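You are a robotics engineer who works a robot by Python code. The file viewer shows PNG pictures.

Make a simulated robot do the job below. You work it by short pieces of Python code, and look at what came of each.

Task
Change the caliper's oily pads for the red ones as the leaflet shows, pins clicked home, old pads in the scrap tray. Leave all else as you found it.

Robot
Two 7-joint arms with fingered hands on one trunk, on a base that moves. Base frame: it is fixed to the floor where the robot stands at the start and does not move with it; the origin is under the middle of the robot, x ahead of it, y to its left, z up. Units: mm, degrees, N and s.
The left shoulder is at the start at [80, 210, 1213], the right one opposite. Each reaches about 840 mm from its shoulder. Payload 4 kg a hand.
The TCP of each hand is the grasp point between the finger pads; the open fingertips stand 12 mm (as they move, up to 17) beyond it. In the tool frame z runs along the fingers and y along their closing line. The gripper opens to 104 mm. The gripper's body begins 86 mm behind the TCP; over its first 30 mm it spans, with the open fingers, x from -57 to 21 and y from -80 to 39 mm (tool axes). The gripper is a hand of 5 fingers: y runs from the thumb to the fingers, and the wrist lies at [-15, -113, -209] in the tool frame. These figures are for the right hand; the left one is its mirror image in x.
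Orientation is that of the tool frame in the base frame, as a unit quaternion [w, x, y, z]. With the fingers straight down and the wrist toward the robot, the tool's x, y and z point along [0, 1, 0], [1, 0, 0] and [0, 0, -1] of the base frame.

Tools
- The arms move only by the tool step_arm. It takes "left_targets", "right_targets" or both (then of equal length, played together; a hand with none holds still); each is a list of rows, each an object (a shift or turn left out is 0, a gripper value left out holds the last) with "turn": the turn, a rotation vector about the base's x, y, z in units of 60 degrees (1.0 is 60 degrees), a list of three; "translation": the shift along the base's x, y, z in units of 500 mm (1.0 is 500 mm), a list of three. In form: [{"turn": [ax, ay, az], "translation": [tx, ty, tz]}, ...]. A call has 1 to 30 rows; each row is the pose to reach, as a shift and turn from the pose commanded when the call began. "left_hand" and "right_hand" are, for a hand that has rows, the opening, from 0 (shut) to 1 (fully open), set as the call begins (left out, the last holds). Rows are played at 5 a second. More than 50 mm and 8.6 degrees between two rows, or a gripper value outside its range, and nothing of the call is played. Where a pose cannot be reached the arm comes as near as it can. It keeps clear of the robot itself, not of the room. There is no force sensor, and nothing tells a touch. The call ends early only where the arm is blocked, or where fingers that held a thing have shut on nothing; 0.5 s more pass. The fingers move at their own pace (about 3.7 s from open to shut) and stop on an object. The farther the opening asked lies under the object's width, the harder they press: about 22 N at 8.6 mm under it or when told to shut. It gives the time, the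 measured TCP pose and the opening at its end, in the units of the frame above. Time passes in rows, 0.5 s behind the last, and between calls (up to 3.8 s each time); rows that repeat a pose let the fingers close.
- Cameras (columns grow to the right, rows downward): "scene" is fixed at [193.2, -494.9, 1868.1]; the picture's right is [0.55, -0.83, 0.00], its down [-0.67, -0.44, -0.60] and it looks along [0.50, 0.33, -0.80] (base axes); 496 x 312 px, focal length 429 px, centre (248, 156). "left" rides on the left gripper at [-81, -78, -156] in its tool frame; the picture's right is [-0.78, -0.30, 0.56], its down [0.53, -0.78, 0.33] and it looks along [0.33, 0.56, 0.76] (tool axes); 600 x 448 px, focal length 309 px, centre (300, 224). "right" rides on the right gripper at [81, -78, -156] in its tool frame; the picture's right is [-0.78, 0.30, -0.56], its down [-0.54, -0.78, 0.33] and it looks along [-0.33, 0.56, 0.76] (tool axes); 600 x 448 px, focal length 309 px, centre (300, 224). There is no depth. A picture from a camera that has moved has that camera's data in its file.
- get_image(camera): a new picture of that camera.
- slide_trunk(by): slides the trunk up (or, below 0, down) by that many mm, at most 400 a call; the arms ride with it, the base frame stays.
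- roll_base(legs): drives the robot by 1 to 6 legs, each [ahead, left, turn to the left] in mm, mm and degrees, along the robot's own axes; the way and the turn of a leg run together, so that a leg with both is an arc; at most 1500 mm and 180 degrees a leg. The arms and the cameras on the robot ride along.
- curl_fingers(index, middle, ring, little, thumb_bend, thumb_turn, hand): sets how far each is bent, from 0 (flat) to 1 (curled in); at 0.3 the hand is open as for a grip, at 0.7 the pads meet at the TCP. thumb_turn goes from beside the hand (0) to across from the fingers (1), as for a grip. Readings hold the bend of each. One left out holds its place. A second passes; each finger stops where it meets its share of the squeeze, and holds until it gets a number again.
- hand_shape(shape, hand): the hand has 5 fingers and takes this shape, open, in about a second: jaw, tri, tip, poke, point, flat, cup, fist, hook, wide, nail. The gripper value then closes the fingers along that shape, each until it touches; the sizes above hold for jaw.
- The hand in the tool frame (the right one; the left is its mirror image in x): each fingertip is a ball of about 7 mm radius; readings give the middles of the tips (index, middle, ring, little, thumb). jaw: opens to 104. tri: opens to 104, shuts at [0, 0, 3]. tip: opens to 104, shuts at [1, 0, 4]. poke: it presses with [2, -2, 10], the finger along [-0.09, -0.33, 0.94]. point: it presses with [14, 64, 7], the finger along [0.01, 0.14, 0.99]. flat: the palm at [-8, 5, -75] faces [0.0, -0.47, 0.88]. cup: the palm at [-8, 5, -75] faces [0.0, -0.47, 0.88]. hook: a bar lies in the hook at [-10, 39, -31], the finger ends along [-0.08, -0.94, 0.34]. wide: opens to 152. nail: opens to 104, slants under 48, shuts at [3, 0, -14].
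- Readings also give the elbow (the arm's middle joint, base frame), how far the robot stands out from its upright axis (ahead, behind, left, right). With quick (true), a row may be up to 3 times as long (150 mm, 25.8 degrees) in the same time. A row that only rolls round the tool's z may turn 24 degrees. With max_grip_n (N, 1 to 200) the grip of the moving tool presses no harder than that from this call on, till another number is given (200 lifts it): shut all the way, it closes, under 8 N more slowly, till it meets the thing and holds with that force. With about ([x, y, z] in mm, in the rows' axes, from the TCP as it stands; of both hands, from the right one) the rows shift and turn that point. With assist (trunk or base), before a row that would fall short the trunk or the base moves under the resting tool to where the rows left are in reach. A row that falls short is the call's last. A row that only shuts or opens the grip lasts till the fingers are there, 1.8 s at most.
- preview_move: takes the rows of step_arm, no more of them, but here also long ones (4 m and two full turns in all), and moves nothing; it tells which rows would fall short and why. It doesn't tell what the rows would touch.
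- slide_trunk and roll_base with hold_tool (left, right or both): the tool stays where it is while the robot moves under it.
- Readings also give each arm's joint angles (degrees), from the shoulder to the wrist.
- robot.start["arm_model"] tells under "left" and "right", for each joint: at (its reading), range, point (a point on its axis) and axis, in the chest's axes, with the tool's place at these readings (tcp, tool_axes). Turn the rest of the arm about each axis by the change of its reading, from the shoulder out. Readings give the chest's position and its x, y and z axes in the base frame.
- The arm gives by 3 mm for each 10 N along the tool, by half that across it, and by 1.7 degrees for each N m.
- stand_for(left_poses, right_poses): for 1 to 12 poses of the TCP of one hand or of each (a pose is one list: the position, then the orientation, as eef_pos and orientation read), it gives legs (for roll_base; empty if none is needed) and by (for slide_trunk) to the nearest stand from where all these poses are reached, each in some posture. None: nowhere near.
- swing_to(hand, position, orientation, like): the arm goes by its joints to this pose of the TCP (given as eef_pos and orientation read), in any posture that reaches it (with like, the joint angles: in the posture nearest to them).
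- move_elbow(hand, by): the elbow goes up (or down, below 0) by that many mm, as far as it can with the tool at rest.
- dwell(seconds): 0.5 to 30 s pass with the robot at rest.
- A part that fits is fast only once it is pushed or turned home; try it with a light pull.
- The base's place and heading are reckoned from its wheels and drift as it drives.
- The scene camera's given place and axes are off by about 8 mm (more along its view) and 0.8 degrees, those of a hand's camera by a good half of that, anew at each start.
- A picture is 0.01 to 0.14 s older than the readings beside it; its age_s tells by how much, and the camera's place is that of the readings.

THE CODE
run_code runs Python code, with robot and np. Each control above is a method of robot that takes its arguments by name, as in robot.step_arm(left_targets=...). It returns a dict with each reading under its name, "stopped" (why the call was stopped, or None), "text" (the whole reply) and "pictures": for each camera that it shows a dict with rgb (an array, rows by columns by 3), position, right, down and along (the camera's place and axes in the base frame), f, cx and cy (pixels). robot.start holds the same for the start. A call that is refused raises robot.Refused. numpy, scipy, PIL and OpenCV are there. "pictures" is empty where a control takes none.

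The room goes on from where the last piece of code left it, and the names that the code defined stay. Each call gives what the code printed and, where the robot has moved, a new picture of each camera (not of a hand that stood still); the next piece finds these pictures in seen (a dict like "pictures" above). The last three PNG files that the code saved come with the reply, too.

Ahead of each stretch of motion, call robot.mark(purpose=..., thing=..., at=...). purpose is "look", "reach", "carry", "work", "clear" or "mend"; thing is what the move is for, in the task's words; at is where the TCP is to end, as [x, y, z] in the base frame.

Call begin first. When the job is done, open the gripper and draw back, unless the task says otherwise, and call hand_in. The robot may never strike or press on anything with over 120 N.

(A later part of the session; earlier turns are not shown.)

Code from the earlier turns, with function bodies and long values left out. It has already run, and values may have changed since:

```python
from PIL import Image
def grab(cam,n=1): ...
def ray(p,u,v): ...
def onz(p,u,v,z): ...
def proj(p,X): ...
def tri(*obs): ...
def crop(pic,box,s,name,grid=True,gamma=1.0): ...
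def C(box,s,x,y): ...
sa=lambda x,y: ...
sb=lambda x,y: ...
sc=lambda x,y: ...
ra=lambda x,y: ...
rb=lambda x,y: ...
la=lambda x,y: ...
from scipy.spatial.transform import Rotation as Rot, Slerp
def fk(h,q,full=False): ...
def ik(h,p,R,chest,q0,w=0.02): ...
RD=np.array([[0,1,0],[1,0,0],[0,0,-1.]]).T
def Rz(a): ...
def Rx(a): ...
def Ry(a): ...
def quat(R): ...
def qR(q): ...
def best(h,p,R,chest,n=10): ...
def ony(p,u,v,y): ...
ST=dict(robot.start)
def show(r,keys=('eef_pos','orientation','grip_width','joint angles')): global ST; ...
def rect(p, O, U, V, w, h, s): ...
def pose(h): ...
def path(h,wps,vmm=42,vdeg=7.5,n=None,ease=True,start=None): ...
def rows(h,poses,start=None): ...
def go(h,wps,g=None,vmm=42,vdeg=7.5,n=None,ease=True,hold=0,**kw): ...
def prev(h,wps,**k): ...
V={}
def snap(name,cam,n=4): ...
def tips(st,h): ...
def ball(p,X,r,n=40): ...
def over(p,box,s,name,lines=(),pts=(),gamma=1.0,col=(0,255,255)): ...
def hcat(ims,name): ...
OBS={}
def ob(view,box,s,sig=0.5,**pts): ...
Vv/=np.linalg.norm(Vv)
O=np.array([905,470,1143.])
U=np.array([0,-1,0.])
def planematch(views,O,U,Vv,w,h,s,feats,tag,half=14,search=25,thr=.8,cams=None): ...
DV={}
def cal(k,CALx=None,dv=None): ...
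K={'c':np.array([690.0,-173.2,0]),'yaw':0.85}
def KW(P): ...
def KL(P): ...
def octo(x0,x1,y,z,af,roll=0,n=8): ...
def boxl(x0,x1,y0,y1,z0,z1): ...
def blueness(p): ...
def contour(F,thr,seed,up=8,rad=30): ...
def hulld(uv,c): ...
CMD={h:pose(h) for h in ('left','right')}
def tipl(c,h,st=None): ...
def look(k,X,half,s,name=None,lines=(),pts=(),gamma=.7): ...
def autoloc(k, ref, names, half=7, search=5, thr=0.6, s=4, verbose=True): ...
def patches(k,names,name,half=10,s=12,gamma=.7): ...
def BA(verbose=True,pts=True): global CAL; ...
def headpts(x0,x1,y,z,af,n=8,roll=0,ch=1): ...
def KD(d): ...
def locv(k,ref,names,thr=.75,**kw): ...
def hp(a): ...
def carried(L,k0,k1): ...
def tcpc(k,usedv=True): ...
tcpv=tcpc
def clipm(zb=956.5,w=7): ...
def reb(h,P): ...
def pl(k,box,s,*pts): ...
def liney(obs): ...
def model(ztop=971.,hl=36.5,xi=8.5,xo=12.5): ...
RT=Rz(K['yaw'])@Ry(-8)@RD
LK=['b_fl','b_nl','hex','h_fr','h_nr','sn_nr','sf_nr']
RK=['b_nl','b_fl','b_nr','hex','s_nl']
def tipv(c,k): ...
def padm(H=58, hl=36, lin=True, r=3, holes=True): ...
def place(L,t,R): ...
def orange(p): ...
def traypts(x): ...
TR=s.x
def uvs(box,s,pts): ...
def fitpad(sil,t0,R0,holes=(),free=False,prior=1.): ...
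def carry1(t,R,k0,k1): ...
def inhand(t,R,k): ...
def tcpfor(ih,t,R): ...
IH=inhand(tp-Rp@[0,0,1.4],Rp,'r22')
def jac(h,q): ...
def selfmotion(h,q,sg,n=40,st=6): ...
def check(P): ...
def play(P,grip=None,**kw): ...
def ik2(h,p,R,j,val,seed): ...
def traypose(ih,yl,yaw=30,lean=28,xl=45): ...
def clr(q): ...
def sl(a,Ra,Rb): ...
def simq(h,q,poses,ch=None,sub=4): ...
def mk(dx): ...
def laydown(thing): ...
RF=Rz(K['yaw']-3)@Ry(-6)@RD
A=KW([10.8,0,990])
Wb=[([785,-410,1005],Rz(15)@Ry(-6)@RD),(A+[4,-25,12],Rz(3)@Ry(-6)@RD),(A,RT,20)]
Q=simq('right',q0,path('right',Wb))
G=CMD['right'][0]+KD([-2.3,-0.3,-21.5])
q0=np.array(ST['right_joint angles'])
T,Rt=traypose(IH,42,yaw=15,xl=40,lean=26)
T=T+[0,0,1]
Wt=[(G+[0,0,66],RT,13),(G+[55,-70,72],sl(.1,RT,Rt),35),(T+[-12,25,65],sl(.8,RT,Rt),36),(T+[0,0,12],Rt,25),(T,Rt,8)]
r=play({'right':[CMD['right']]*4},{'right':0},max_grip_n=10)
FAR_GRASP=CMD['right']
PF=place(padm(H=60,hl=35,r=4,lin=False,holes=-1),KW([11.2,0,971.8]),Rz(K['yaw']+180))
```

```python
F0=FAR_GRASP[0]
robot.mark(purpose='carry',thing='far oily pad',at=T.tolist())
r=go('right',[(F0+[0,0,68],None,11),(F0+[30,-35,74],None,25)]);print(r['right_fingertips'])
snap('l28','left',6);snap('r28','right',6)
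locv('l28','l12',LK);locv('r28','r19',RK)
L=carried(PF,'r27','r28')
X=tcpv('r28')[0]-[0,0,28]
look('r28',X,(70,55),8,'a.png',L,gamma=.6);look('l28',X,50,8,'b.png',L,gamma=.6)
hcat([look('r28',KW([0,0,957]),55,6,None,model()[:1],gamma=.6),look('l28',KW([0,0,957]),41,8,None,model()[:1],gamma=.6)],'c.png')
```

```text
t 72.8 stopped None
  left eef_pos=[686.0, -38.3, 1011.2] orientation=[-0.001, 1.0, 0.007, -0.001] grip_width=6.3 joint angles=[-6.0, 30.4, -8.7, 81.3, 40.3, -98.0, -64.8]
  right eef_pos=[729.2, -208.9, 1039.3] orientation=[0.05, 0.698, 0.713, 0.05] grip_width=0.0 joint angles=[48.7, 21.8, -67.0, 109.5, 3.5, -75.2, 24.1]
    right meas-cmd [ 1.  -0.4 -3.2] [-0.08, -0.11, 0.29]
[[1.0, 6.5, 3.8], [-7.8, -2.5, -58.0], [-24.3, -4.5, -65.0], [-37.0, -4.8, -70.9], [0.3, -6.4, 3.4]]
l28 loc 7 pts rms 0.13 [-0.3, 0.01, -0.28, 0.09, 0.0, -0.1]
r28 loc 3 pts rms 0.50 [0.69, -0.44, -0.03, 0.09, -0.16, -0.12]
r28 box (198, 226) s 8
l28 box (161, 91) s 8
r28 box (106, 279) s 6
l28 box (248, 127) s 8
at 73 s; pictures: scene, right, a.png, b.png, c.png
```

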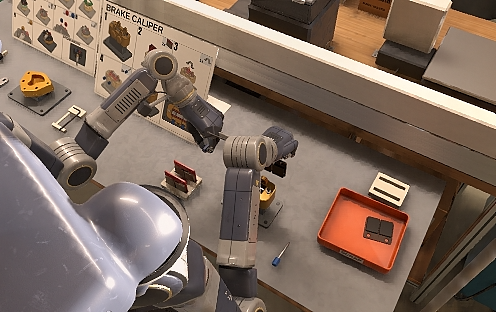

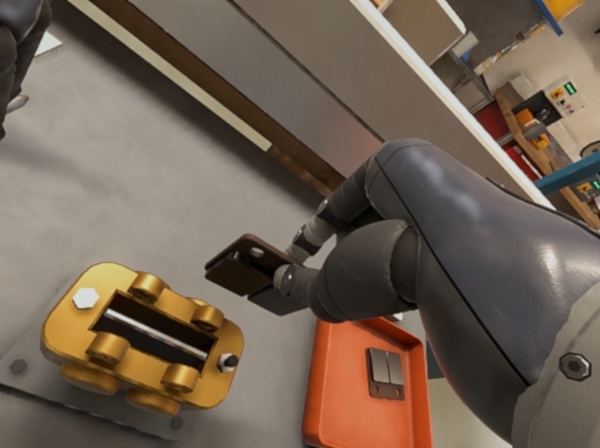

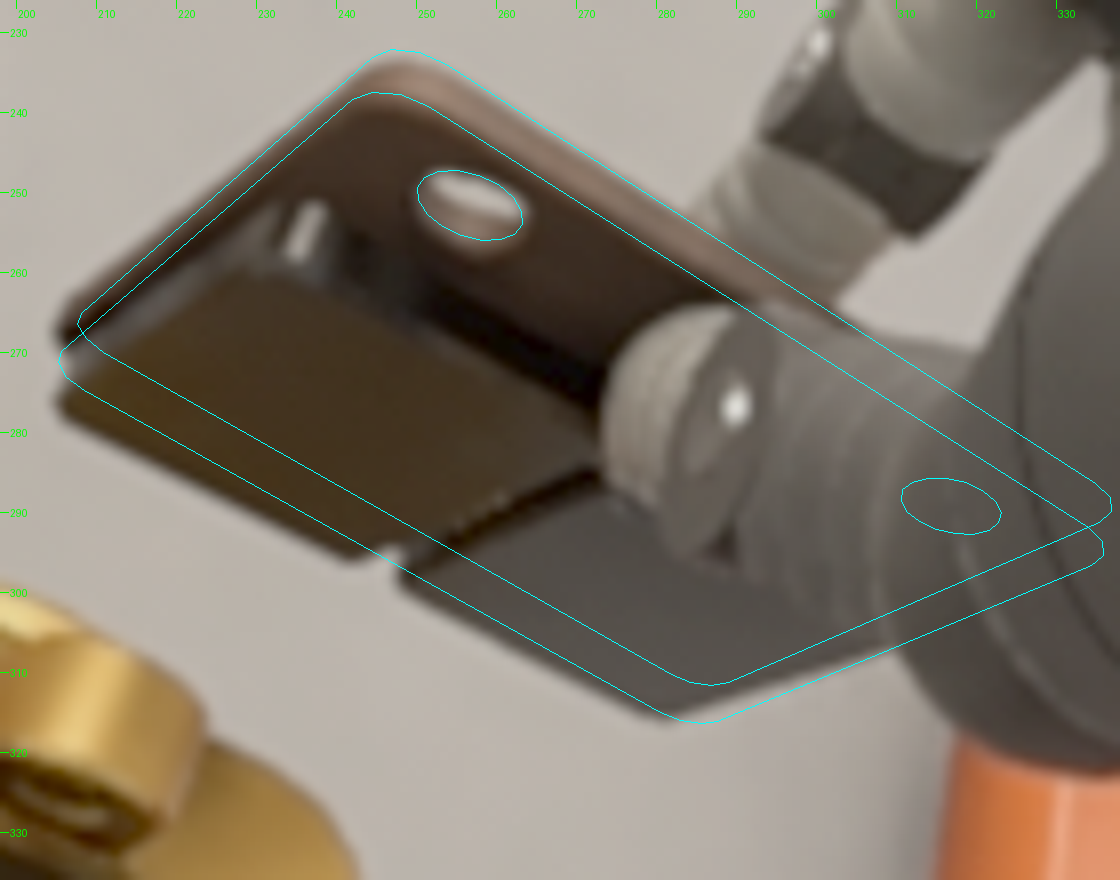

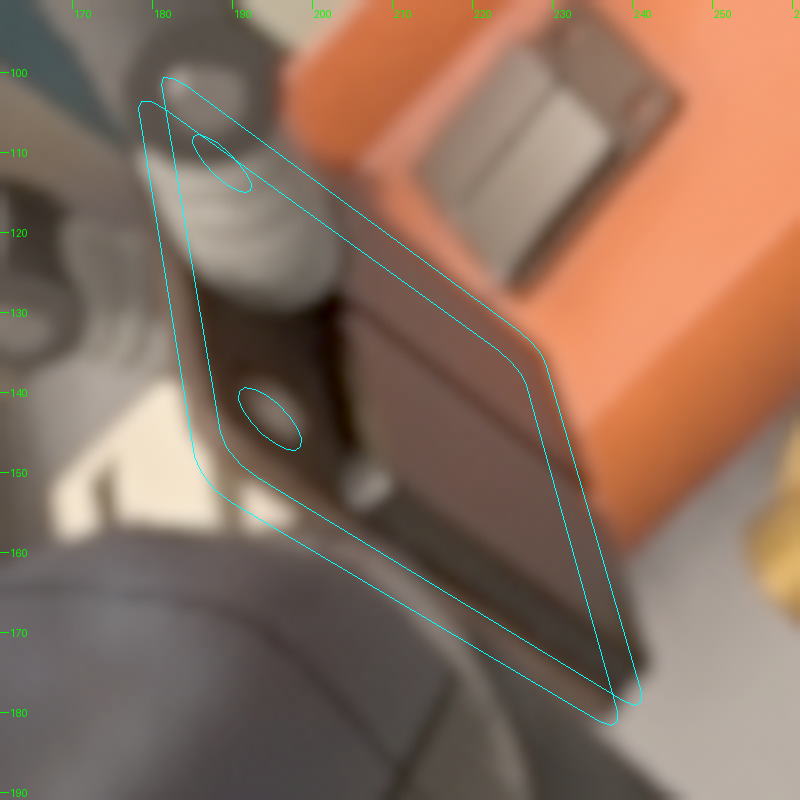

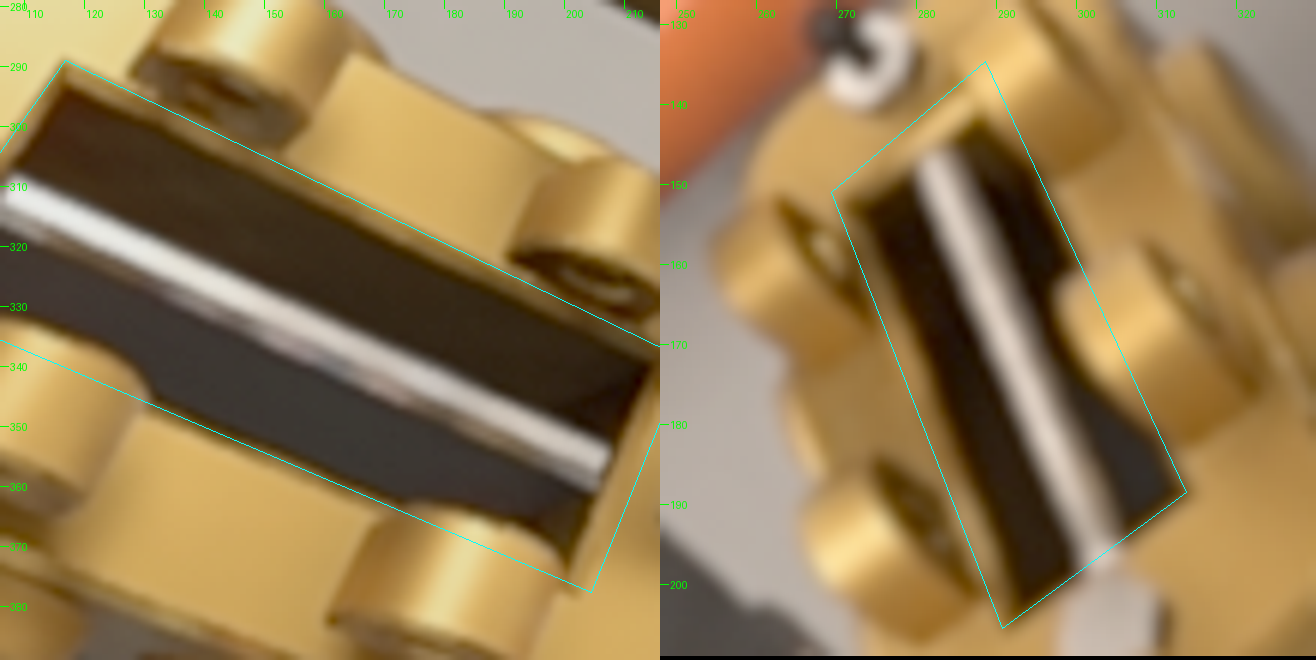

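```python
Rt=Rz(8)@Ry(-33)@RD;T=np.array([788,-415,911.5])
W=[(T+[-6,95,90],sl(.55,RT,Rt),38),(T+[6,3,20],Rt,32),(T,Rt,8)]
Q=simq('right',ST['right_joint angles'],path('right',W));print(Q.round()[::2]);assert Q[:,0].max()<100 and Q[:,5].max()<-12
r=go('right',W);print(r['right_fingertips'])
snap('r29','right');snap('l29','left',6);locv('l29','l12',LK)
look('r29',T,110,4,'a.png',carried(PF,'r27','r29')+traypts(TR),gamma=.7)
```

```text
[[ 51.  21. -67. 108.   5. -72.  21.   0.]
 [ 64.  19. -67. 101.  14. -55.   6.   0.]
 [ 76.  19. -70.  92.  31. -39. -14.   0.]
 [ 84.  26. -78.  78.  64. -24. -43.   0.]
 [ 82.  25. -74.  68.  95. -23. -77.   0.]
 [ 81.  24. -72.  66.  98. -25. -82.   0.]]
t 75.7 stopped None
  left eef_pos=[687.1, -39.1, 1011.3] orientation=[-0.001, 1.0, 0.007, -0.001] grip_width=6.2 joint angles=[-6.0, 30.4, -8.7, 81.3, 40.3, -98.0, -64.8]
  right eef_pos=[788.6, -416.5, 911.1] orientation=[0.188, 0.628, 0.724, 0.215] grip_width=0.0 joint angles=[83.2, 23.9, -74.0, 66.2, 100.2, -24.3, -84.3]
    right meas-cmd [ 0.6 -1.5 -0.4] [-0.1, -0.2, 0.09]
[[1.6, 7.5, 3.6], [-7.8, -2.5, -58.0], [-25.1, -4.2, -64.3], [-37.0, -4.8, -70.9], [1.4, -5.7, 2.3]]
l29 loc 7 pts rms 0.15 [0.51, -0.16, 0.52, -0.02, -0.08, -0.04]
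r29 box (183, 154) s 4
at 76 s; pictures: scene, right, a.png
```

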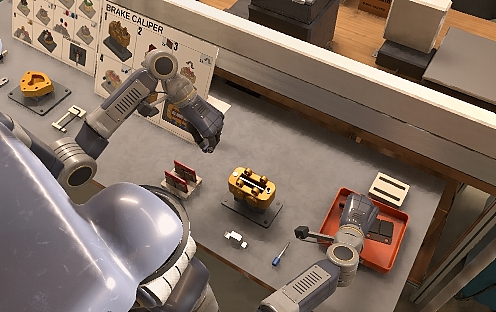

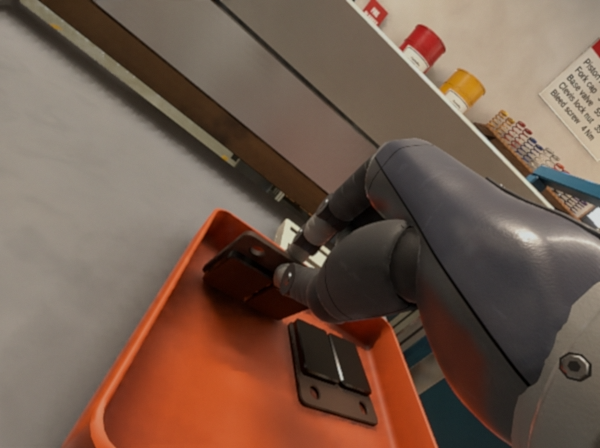

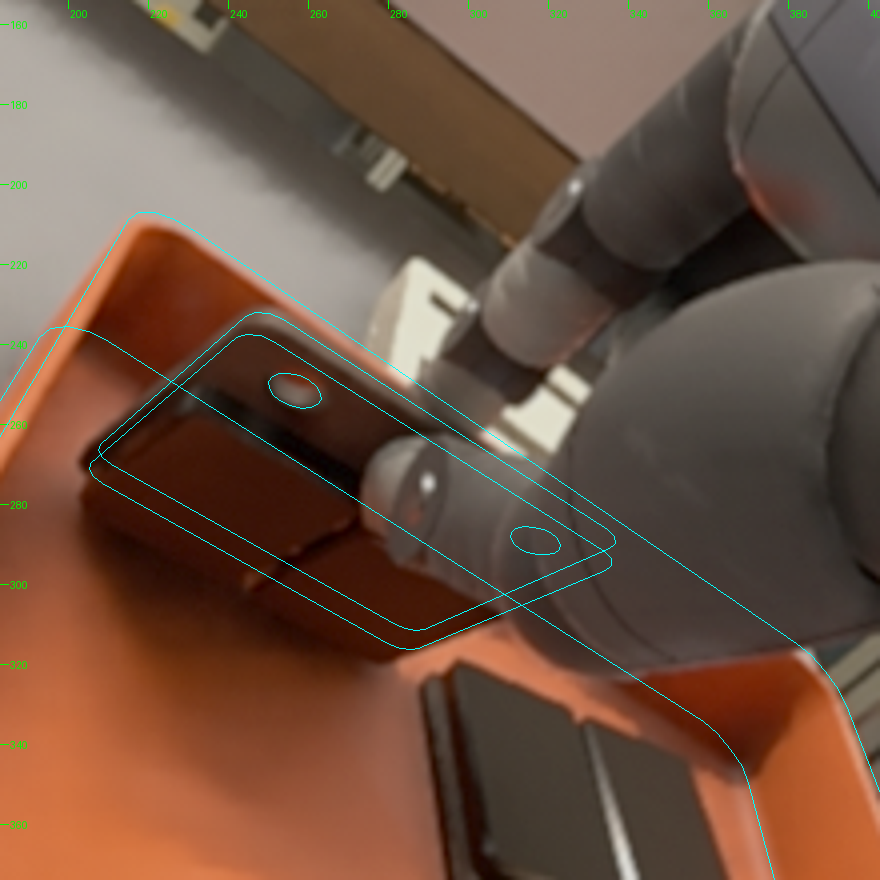

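```python
r=laydown('far oily pad')
def redness(p):
    a=p['rgb'].astype(float);return (a[...,0]-a[...,1])/(a[...,0]+a[...,1]+20)
HF=(np.array([659.5,26.3,916.5]),Rz(180+0.9));HN=(np.array([618.3,25.4,916.5]),Rz(180+0.9))
Lh=lambda:place(padm(H=47,hl=35,r=4,lin=False,holes=-1),*HF)+place(padm(H=47,hl=35,r=4,lin=False,holes=-1),*HN)
look('l29',[637,26,895],85,6,'a.png',Lh(),gamma=.7)
hcat([look('r16',[637,26,895],55,6,None,Lh(),gamma=.7),look('l0',[637,26,895],55,6,None,Lh(),gamma=.7)],'b.png')
def RY(yaw,tilt=8):return Rz(yaw)@Ry(-tilt)@RD
q0=np.array(ST['right_joint angles'])
seq=[([770,-320,1020],RY(15,6)),([700,-120,1030],RY(8,6)),([659,26,950],RY(0)),([659,26,914],None),([659,26,950],None),([675,-60,1040],None),([700,-173,1040],None),([700,-173,970],None),([700,-173,1000],None),([670,-100,1010],RY(90)),([630,0,965],RY(165)),([619,25,940],RY(180)),([619,25,914],None),([619,25,940],None),([615,-30,990],RY(140)),([640,-110,1045],RY(70)),([679,-173,1040],RY(0)),([679,-173,970],None)]
st=CMD['right'];q=q0
for w in seq:
    p=path('right',[w],start=st);Q=simq('right',q,p);q=Q[-1,:7];st=p[-1];print(w[0],Q[-1].round(),Q[:,7].max().round())
```

```text
t 78.5 stopped None
  left eef_pos=[686.9, -38.9, 1011.5] orientation=[-0.001, 1.0, 0.007, -0.001] grip_width=6.2 joint angles=[-6.0, 30.5, -8.7, 81.3, 40.4, -98.1, -64.8]
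  right eef_pos=[765.1, -403.9, 966.4] orientation=[0.189, 0.628, 0.723, 0.216] grip_width=48.0 joint angles=[98.4, 24.1, -86.3, 83.0, 78.0, -26.2, -59.0]
    right meas-cmd [-0.9 -0.9 -0.1] [-0.06, -0.38, 0.01]
l29 box (391, 273) s 6
r16 box (363, 52) s 6
l0 box (424, 144) s 6
[770, -320, 1020] [ 66.  41. -73.  92.  42. -60.  -3.   0.] 0.0
[700, -120, 1030] [ 39.  28. -78. 108.   3. -78.  39.   0.] 0.0
[659, 26, 950] [ -1.  30. -73.  86. -15. -82.  76.   0.] 0.0
[659, 26, 914] [ -1.  28. -74.  80. -17. -77.  79.   0.] 0.0
[659, 26, 950] [ -1.  29. -73.  86. -15. -82.  76.   0.] 0.0
[675, -60, 1040] [ 18.  29. -73. 107. -10. -90.  57.   0.] 0.0
[700, -173, 1040] [ 50.  23. -79. 113.  -2. -79.  36.   0.] 0.0
[700, -173, 970] [ 67.  13. -93. 105.  -9. -64.  32.   0.] 0.0
[700, -173, 1000] [ 58.  16. -85. 109.  -7. -71.  32.   0.] 0.0
[670, -100, 1010] [ 43.  51. -82.  85.  89. -67. -60.   0.] 0.0
[630, 0, 965] [ -10.   64.  -79.   32.  105. -100. -124.    0.] 0.0
[619, 25, 940] [ -29.   66.  -80.    7.  104. -105. -144.    0.] 0.0
[619, 25, 914] [ -31.   64.  -80.    4.  104. -102. -147.    5.] 5.0
[619, 25, 940] [ -29.   66.  -80.    7.  104. -105. -144.    0.] 0.0
[615, -30, 990] [ 14.  58. -80.  63. 102. -87. -96.   0.] 0.0
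[640, -110, 1045] [ 57.  47. -88. 106.  70. -62. -30.   0.] 0.0
[679, -173, 1040] [ 58.  21. -88. 117.  -4. -80.  37.   0.] 0.0
[679, -173, 970] [  75.   19. -108.  108.   -9.  -66.   41.    0.] 0.0
at 78 s; pictures: scene, right, a.png, b.png
```

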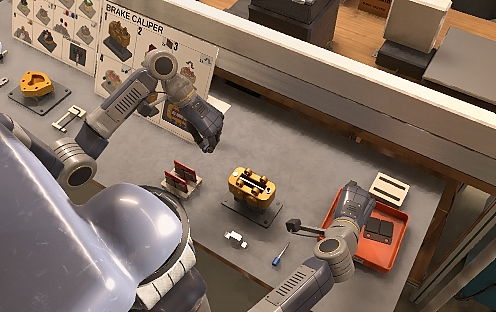

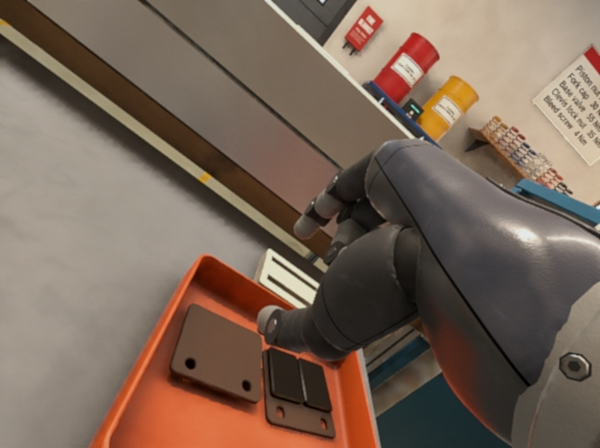

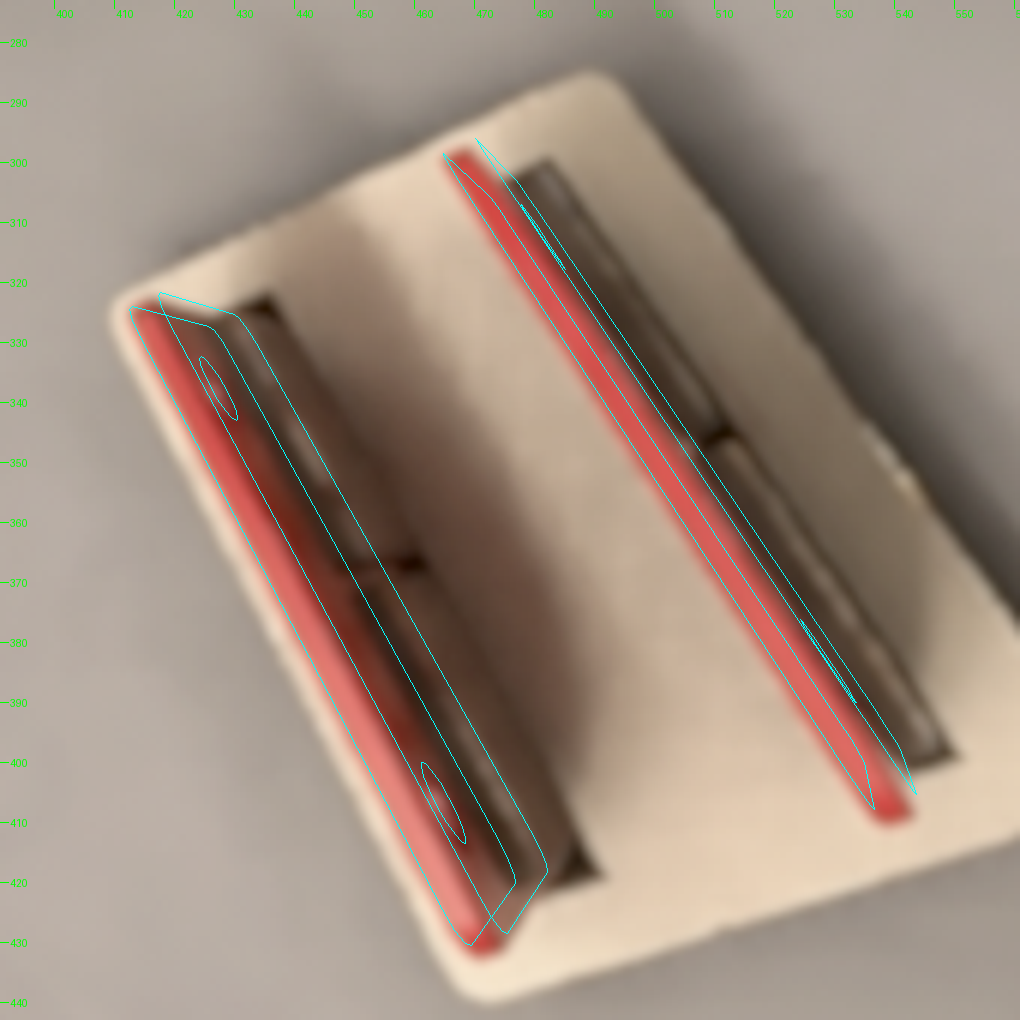

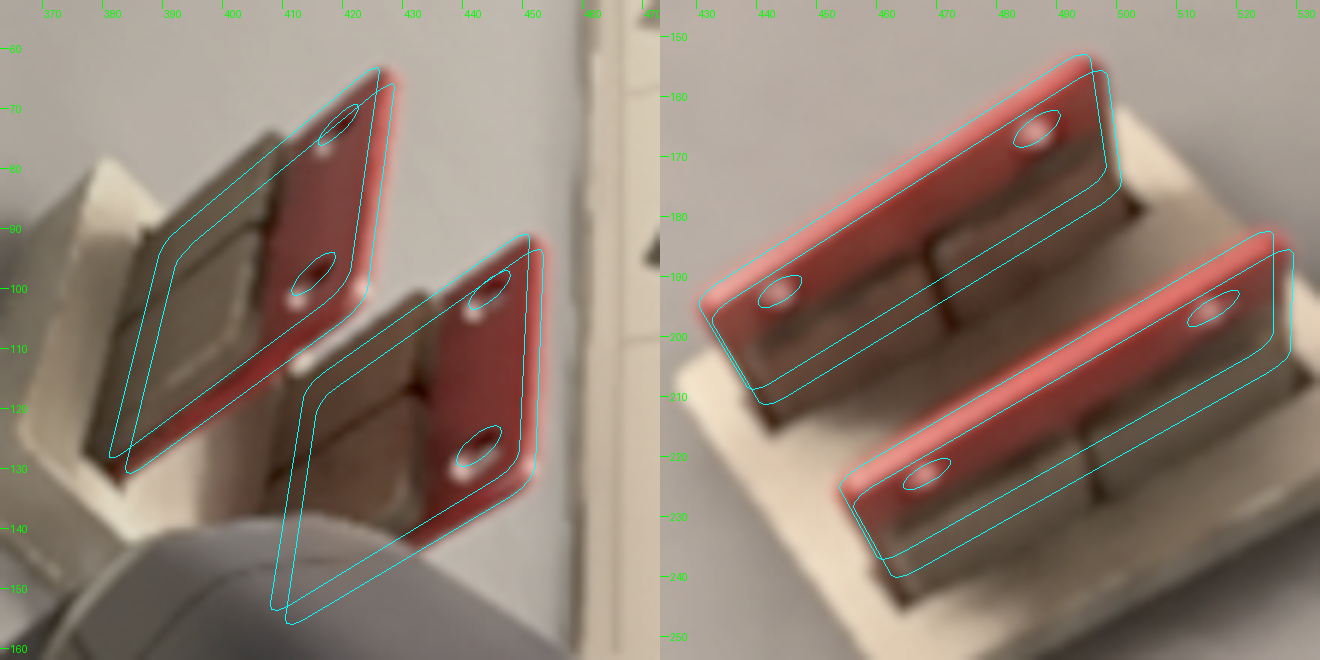

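```python
HF=(np.array([659.6,26.8,916.5]),Rz(180+1.0));HN=(np.array([618.5,26.3,916.5]),Rz(180+1.0))
LPARK=np.array([700,190,1025.])
RP=RY(-0.5,7.5)
GP=HF[0]+[-1.0,-0.5,-3.2]
pl_=path('left',[(LPARK,None)],vmm=36)
pr_=path('right',[([770,-330,1015],RY(12,8)),([705,-110,1020],RY(5,7)),(GP+[2,-4,45],RP),(GP+[0,0,22],RP,18)])
Q=simq('right',ST['right_joint angles'],pr_);print(Q.round()[::3]);assert Q[:,0].max()<104
print(simq('left',ST['left_joint angles'],pl_).round()[-1])
robot.mark(purpose='reach',thing='first red pad',at=GP.tolist())
r=play({'left':pl_,'right':pr_},{'right':14});print(r['right_fingertips'],r['left_fingertips'])
snap('l30','left',6);snap('r30','right',4)
locv('l30','l12',['b_fl','b_nl','hex','nip','h_nr','sn_nr']);locv('r30','l0',['h_fl','h_nl','h_nr','pf_l','pn_l','sn_nr'])
print(tcpv('r30')[0]-CMD['right'][0])
look('r30',[645,30,905],70,7,'a.png',Lh()+tipv(cal('r30'),'r30')[0],gamma=.7)
look('l30',[645,26,915],55,8,'b.png',Lh()+tipv(cal('l30'),'r30')[0],gamma=.7)
```

```text
[[ 95.  26. -85.  85.  68. -28. -47.   0.]
 [ 71.  37. -74.  93.  39. -55.  -4.   0.]
 [ 59.  31. -76. 102.  19. -65.  17.   0.]
 [ 36.  26. -76. 106.  -2. -77.  42.   0.]
 [  3.  29. -72.  91. -13. -84.  69.   0.]
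 [ -2.  29. -72.  83. -16. -81.  77.   0.]]
[  28.   37.  -14.   74.   48. -114.  -88.    0.]
t 82.7 stopped None
  left eef_pos=[699.3, 190.5, 1023.9] orientation=[0.0, 1.0, 0.007, -0.001] grip_width=6.2 joint angles=[24.8, 36.6, -9.0, 74.6, 45.6, -115.4, -88.8]
  right eef_pos=[660.6, 26.8, 936.3] orientation=[0.047, 0.709, 0.702, 0.045] grip_width=12.2 joint angles=[-1.6, 28.0, -71.8, 84.0, -16.5, -80.8, 75.9]
    left meas-cmd [-0.7  0.5 -1.1] [-0.2, 0.11, -0.13]
    right meas-cmd [2.  0.5 1. ] [-0.12, 0.04, -0.08]
[[0.3, 14.1, 4.0], [-7.3, -4.0, -47.4], [-25.5, -7.8, -56.5], [-36.5, -8.7, -61.9], [0.0, -15.5, 2.9]] [[-0.8, 9.7, 4.0], [8.5, -1.7, -58.8], [25.1, -3.4, -66.0], [37.2, -5.3, -71.3], [0.9, -11.8, 3.0]]
l30 loc 2 pts rms 0.29 [0.18, -0.52, 0.15, -0.07, -0.0, 0.02]
r30 loc 5 pts rms 1.74 [0.09, -0.73, -0.68, 0.11, -0.27, 0.07]
[ 3.1 -1.3 -0.5]
r30 box (183, 231) s 7
l30 box (298, 85) s 8
at 83 s; pictures: scene, right, left, a.png, b.png
```

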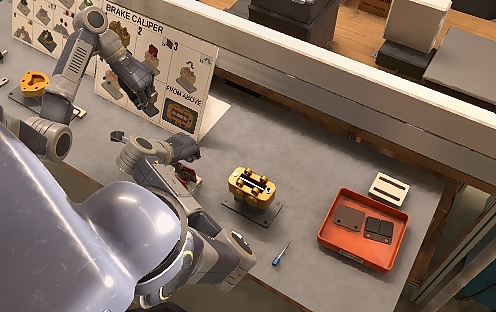

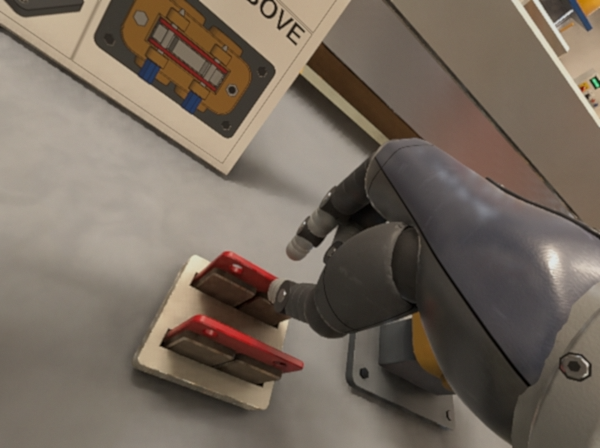

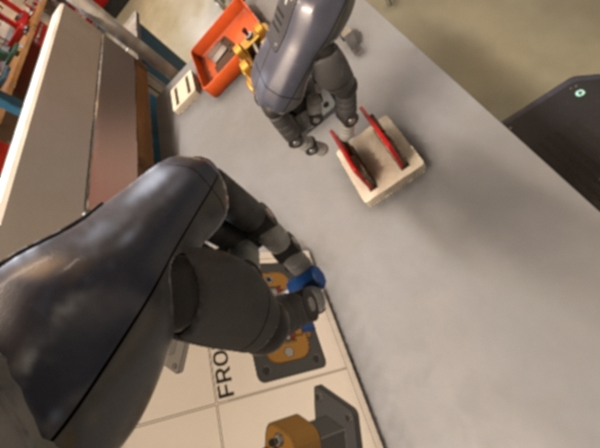

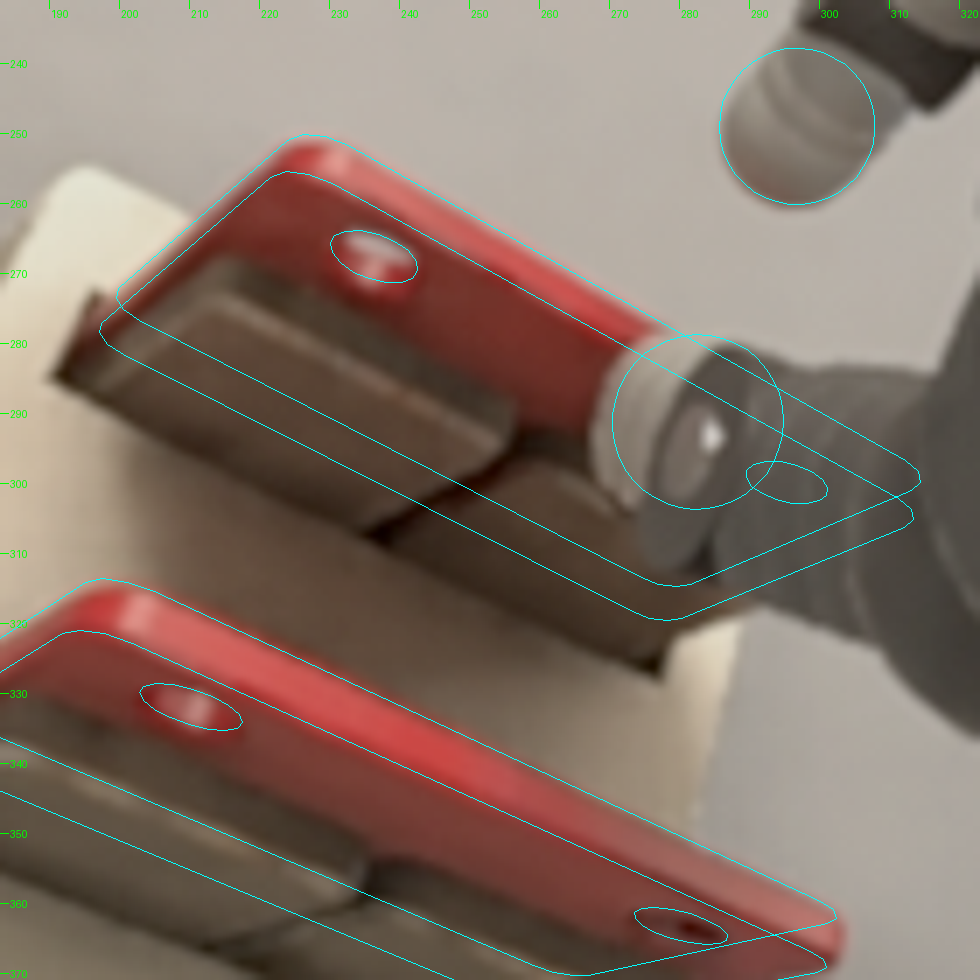

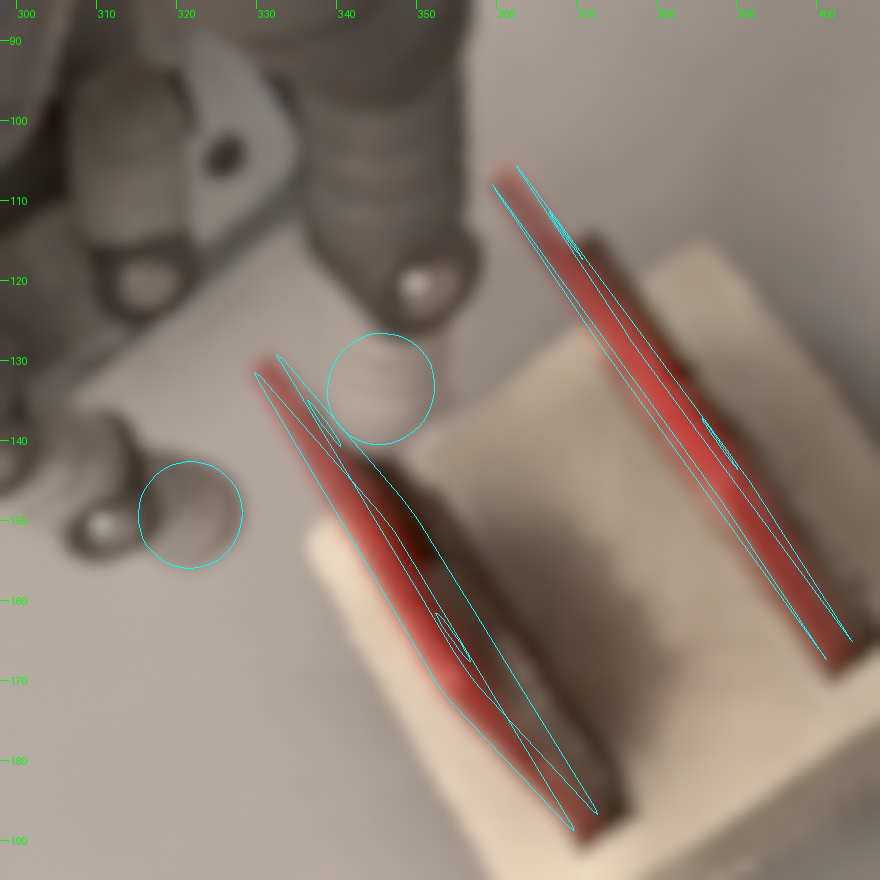

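```python
Image.fromarray(rect(cal('r30'),O+U*255+Vv*185,U,Vv,150,115,7)).save('c.png')
G=np.array([655.6,27.2,914.0])
r=go('right',[(G+[0,0,12],None,9),(G,None,6)])
r=play({'right':[CMD['right']]*4},{'right':0},max_grip_n=10);print(r['right_fingertips'])
snap('l31','left',4);snap('r31','right',4)
locv('l31','l30',['h_nr','h_nl','h_fl','h_fr','pn_l']);locv('r31','r30',['h_fl','h_nl','h_nr','pn_l','b_nl'])
print(tcpv('r31')[0]-HF[0])
look('r31',[655,30,905],60,8,'a.png',Lh()+tipv(cal('r31'),'r31')[0],gamma=.7)
look('l31',[645,26,915],55,8,'b.png',Lh()+tipv(cal('l31'),'r31')[0],gamma=.7)
```

```text
t 84.1 stopped None
  left eef_pos=[699.2, 190.5, 1023.8] orientation=[0.0, 1.0, 0.007, -0.001] grip_width=6.2 joint angles=[24.9, 36.6, -9.0, 74.6, 45.6, -115.4, -88.8]
  right eef_pos=[657.6, 27.1, 914.5] orientation=[0.047, 0.708, 0.703, 0.046] grip_width=12.2 joint angles=[-2.4, 26.7, -72.2, 80.7, -18.1, -77.9, 78.0]
    right meas-cmd [ 2.  -0.1  0.5] [-0.05, -0.04, 0.09]
t 85.6 stopped None
  left eef_pos=[699.3, 190.6, 1023.8] orientation=[0.0, 1.0, 0.007, -0.001] grip_width=6.2 joint angles=[24.9, 36.6, -9.0, 74.7, 45.6, -115.4, -88.8]
  right eef_pos=[657.8, 27.1, 914.3] orientation=[0.047, 0.708, 0.703, 0.046] grip_width=0.2 joint angles=[-2.4, 26.7, -72.2, 80.7, -18.1, -77.9, 78.1]
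    right meas-cmd [ 2.2 -0.1  0.3] [-0.05, -0.04, 0.09]
[[2.1, 6.5, 4.3], [-8.1, -3.9, -54.1], [-23.9, -7.2, -62.0], [-36.4, -7.7, -68.3], [-0.6, -6.8, 3.1]]
l31 loc 4 pts rms 0.92 [0.04, -0.6, 0.73, -0.1, 0.03, 0.09]
r31 loc 5 pts rms 2.29 [0.61, -0.5, 0.01, 0.34, -0.14, -0.0]
[-1.2  0.8 -2.8]
r31 box (221, 214) s 8
l31 box (298, 85) s 8
at 86 s; pictures: scene, right, c.png, a.png, b.png
```

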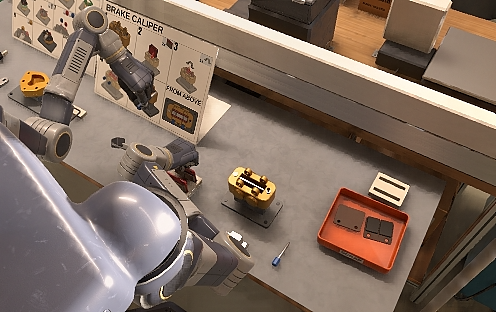

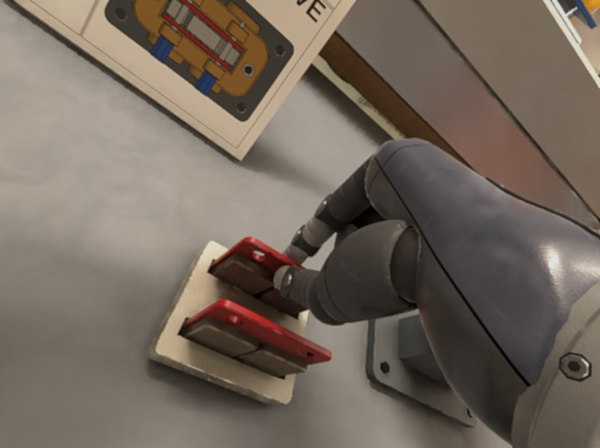

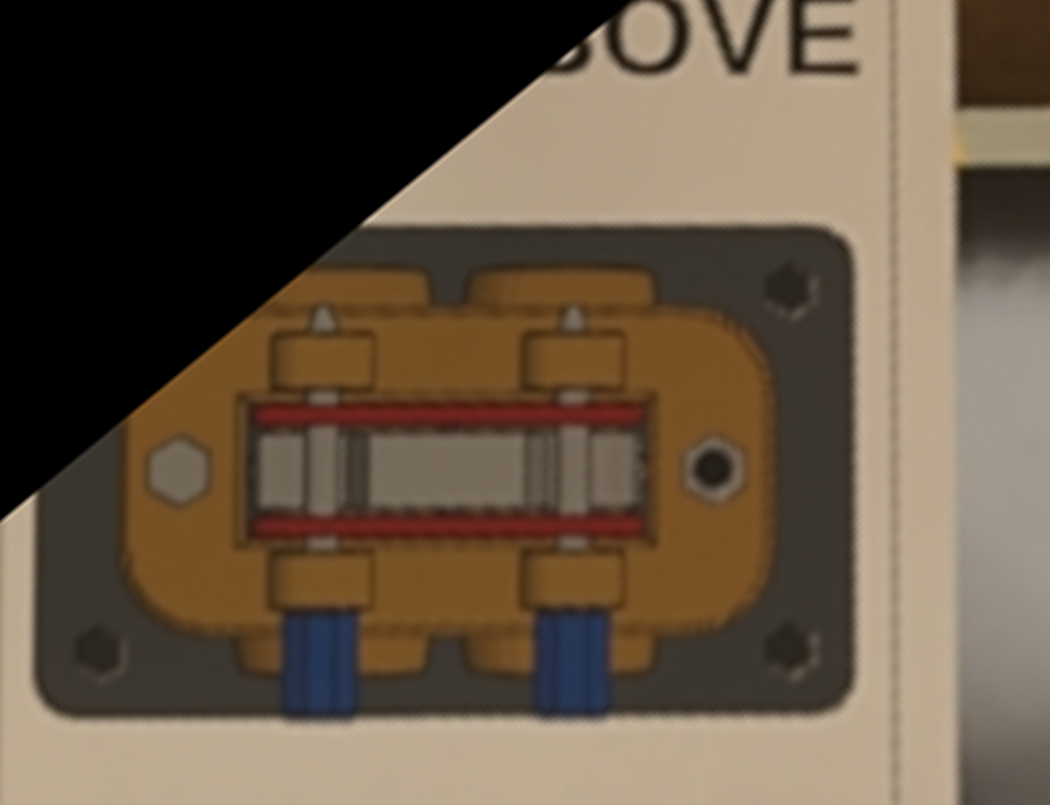

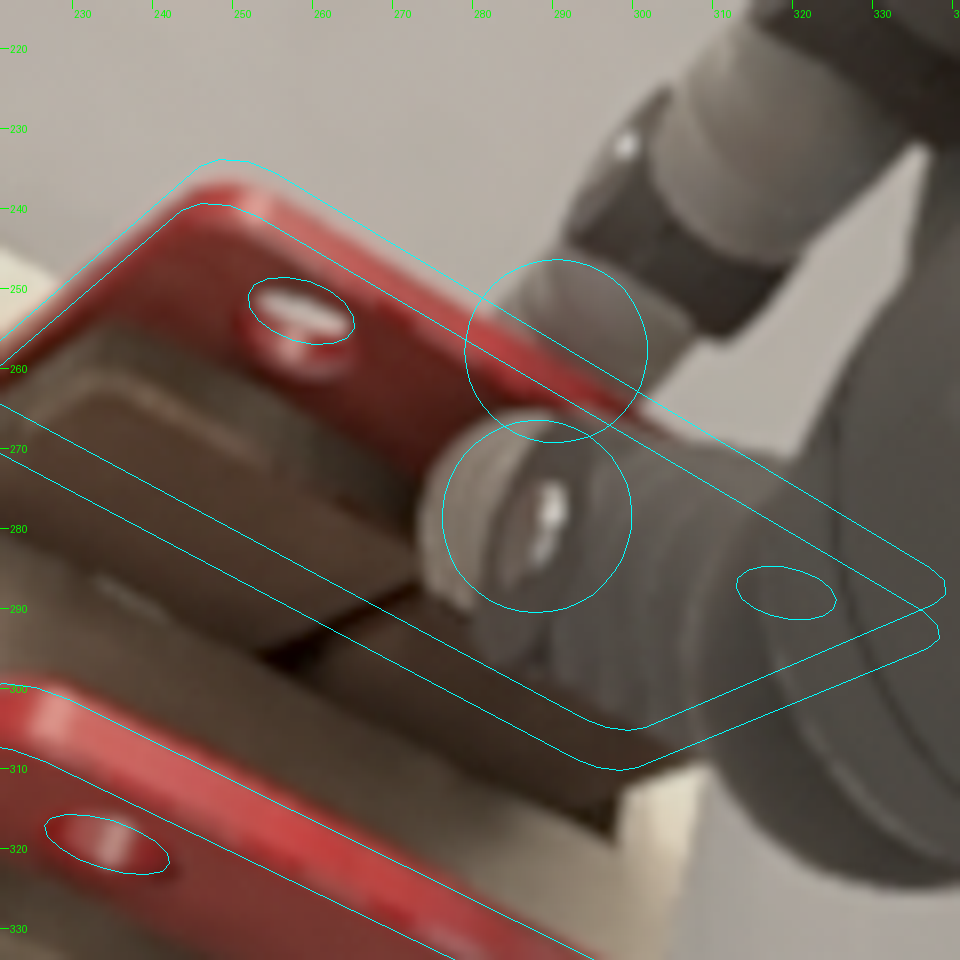

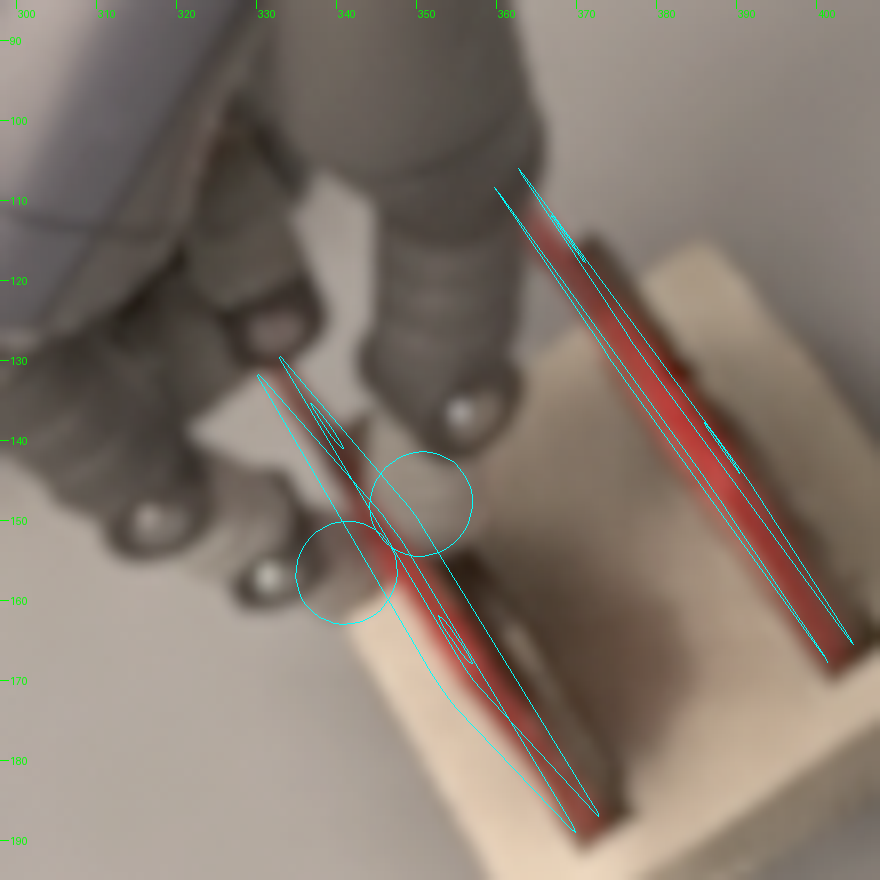

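```python
c=CMD['right'][0]
robot.mark(purpose='carry',thing='first red pad',at=KW([10,0,970]).tolist())
r=go('right',[(c+[0,0,22],None,8),(c+[8,-20,62],None,22)]);print(r['right_fingertips'])
snap('l32','left',6);snap('r32','right',6)
# fresh holder and leaflet matches for these views
for k in ('l30','l31','r30','r31'):
    for key in [q for q in OBS if q[0]==k]: OBS.pop(key)
    DV.pop(k,None)
crop(V['r32'],(195,220,335,330),8,'a.png',gamma=.7)
look('l32',pose('right')[0]-[0,0,28],55,8,'b.png',gamma=.7)
hcat([look('r28',KW([0,0,957]),(70,60),5,None,[KW(boxl(-14.3,14.3,-38.3,38.3,957,957)[0]),KW(boxl(-1.5,1.5,-36.3,36.3,955.3,955.3)[0])],gamma=.6),look('l29',KW([0,0,957]),37,8,None,[KW(boxl(-14.3,14.3,-38.3,38.3,957,957)[0]),KW(boxl(-1.5,1.5,-36.3,36.3,955.3,955.3)[0])],gamma=.6)],'c.png')
```

```text
t 87.5 stopped None
  left eef_pos=[699.3, 190.6, 1023.7] orientation=[0.0, 1.0, 0.007, -0.001] grip_width=6.2 joint angles=[24.9, 36.6, -9.0, 74.6, 45.6, -115.4, -88.8]
  right eef_pos=[663.4, 6.2, 977.3] orientation=[0.047, 0.708, 0.703, 0.046] grip_width=0.2 joint angles=[2.6, 28.6, -71.3, 92.1, -14.8, -85.7, 69.9]
    right meas-cmd [-0.2 -1.   1.3] [-0.05, -0.04, 0.09]
[[3.5, 6.7, 4.5], [-8.8, -3.5, -58.3], [-25.2, -3.7, -66.9], [-37.1, -4.9, -71.6], [-0.6, -6.8, 3.1]]
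l32 box (261, 66) s 8
r28 box (91, 274) s 5
l29 box (252, 131) s 8
at 88 s; pictures: scene, right, a.png, b.png, c.png
```

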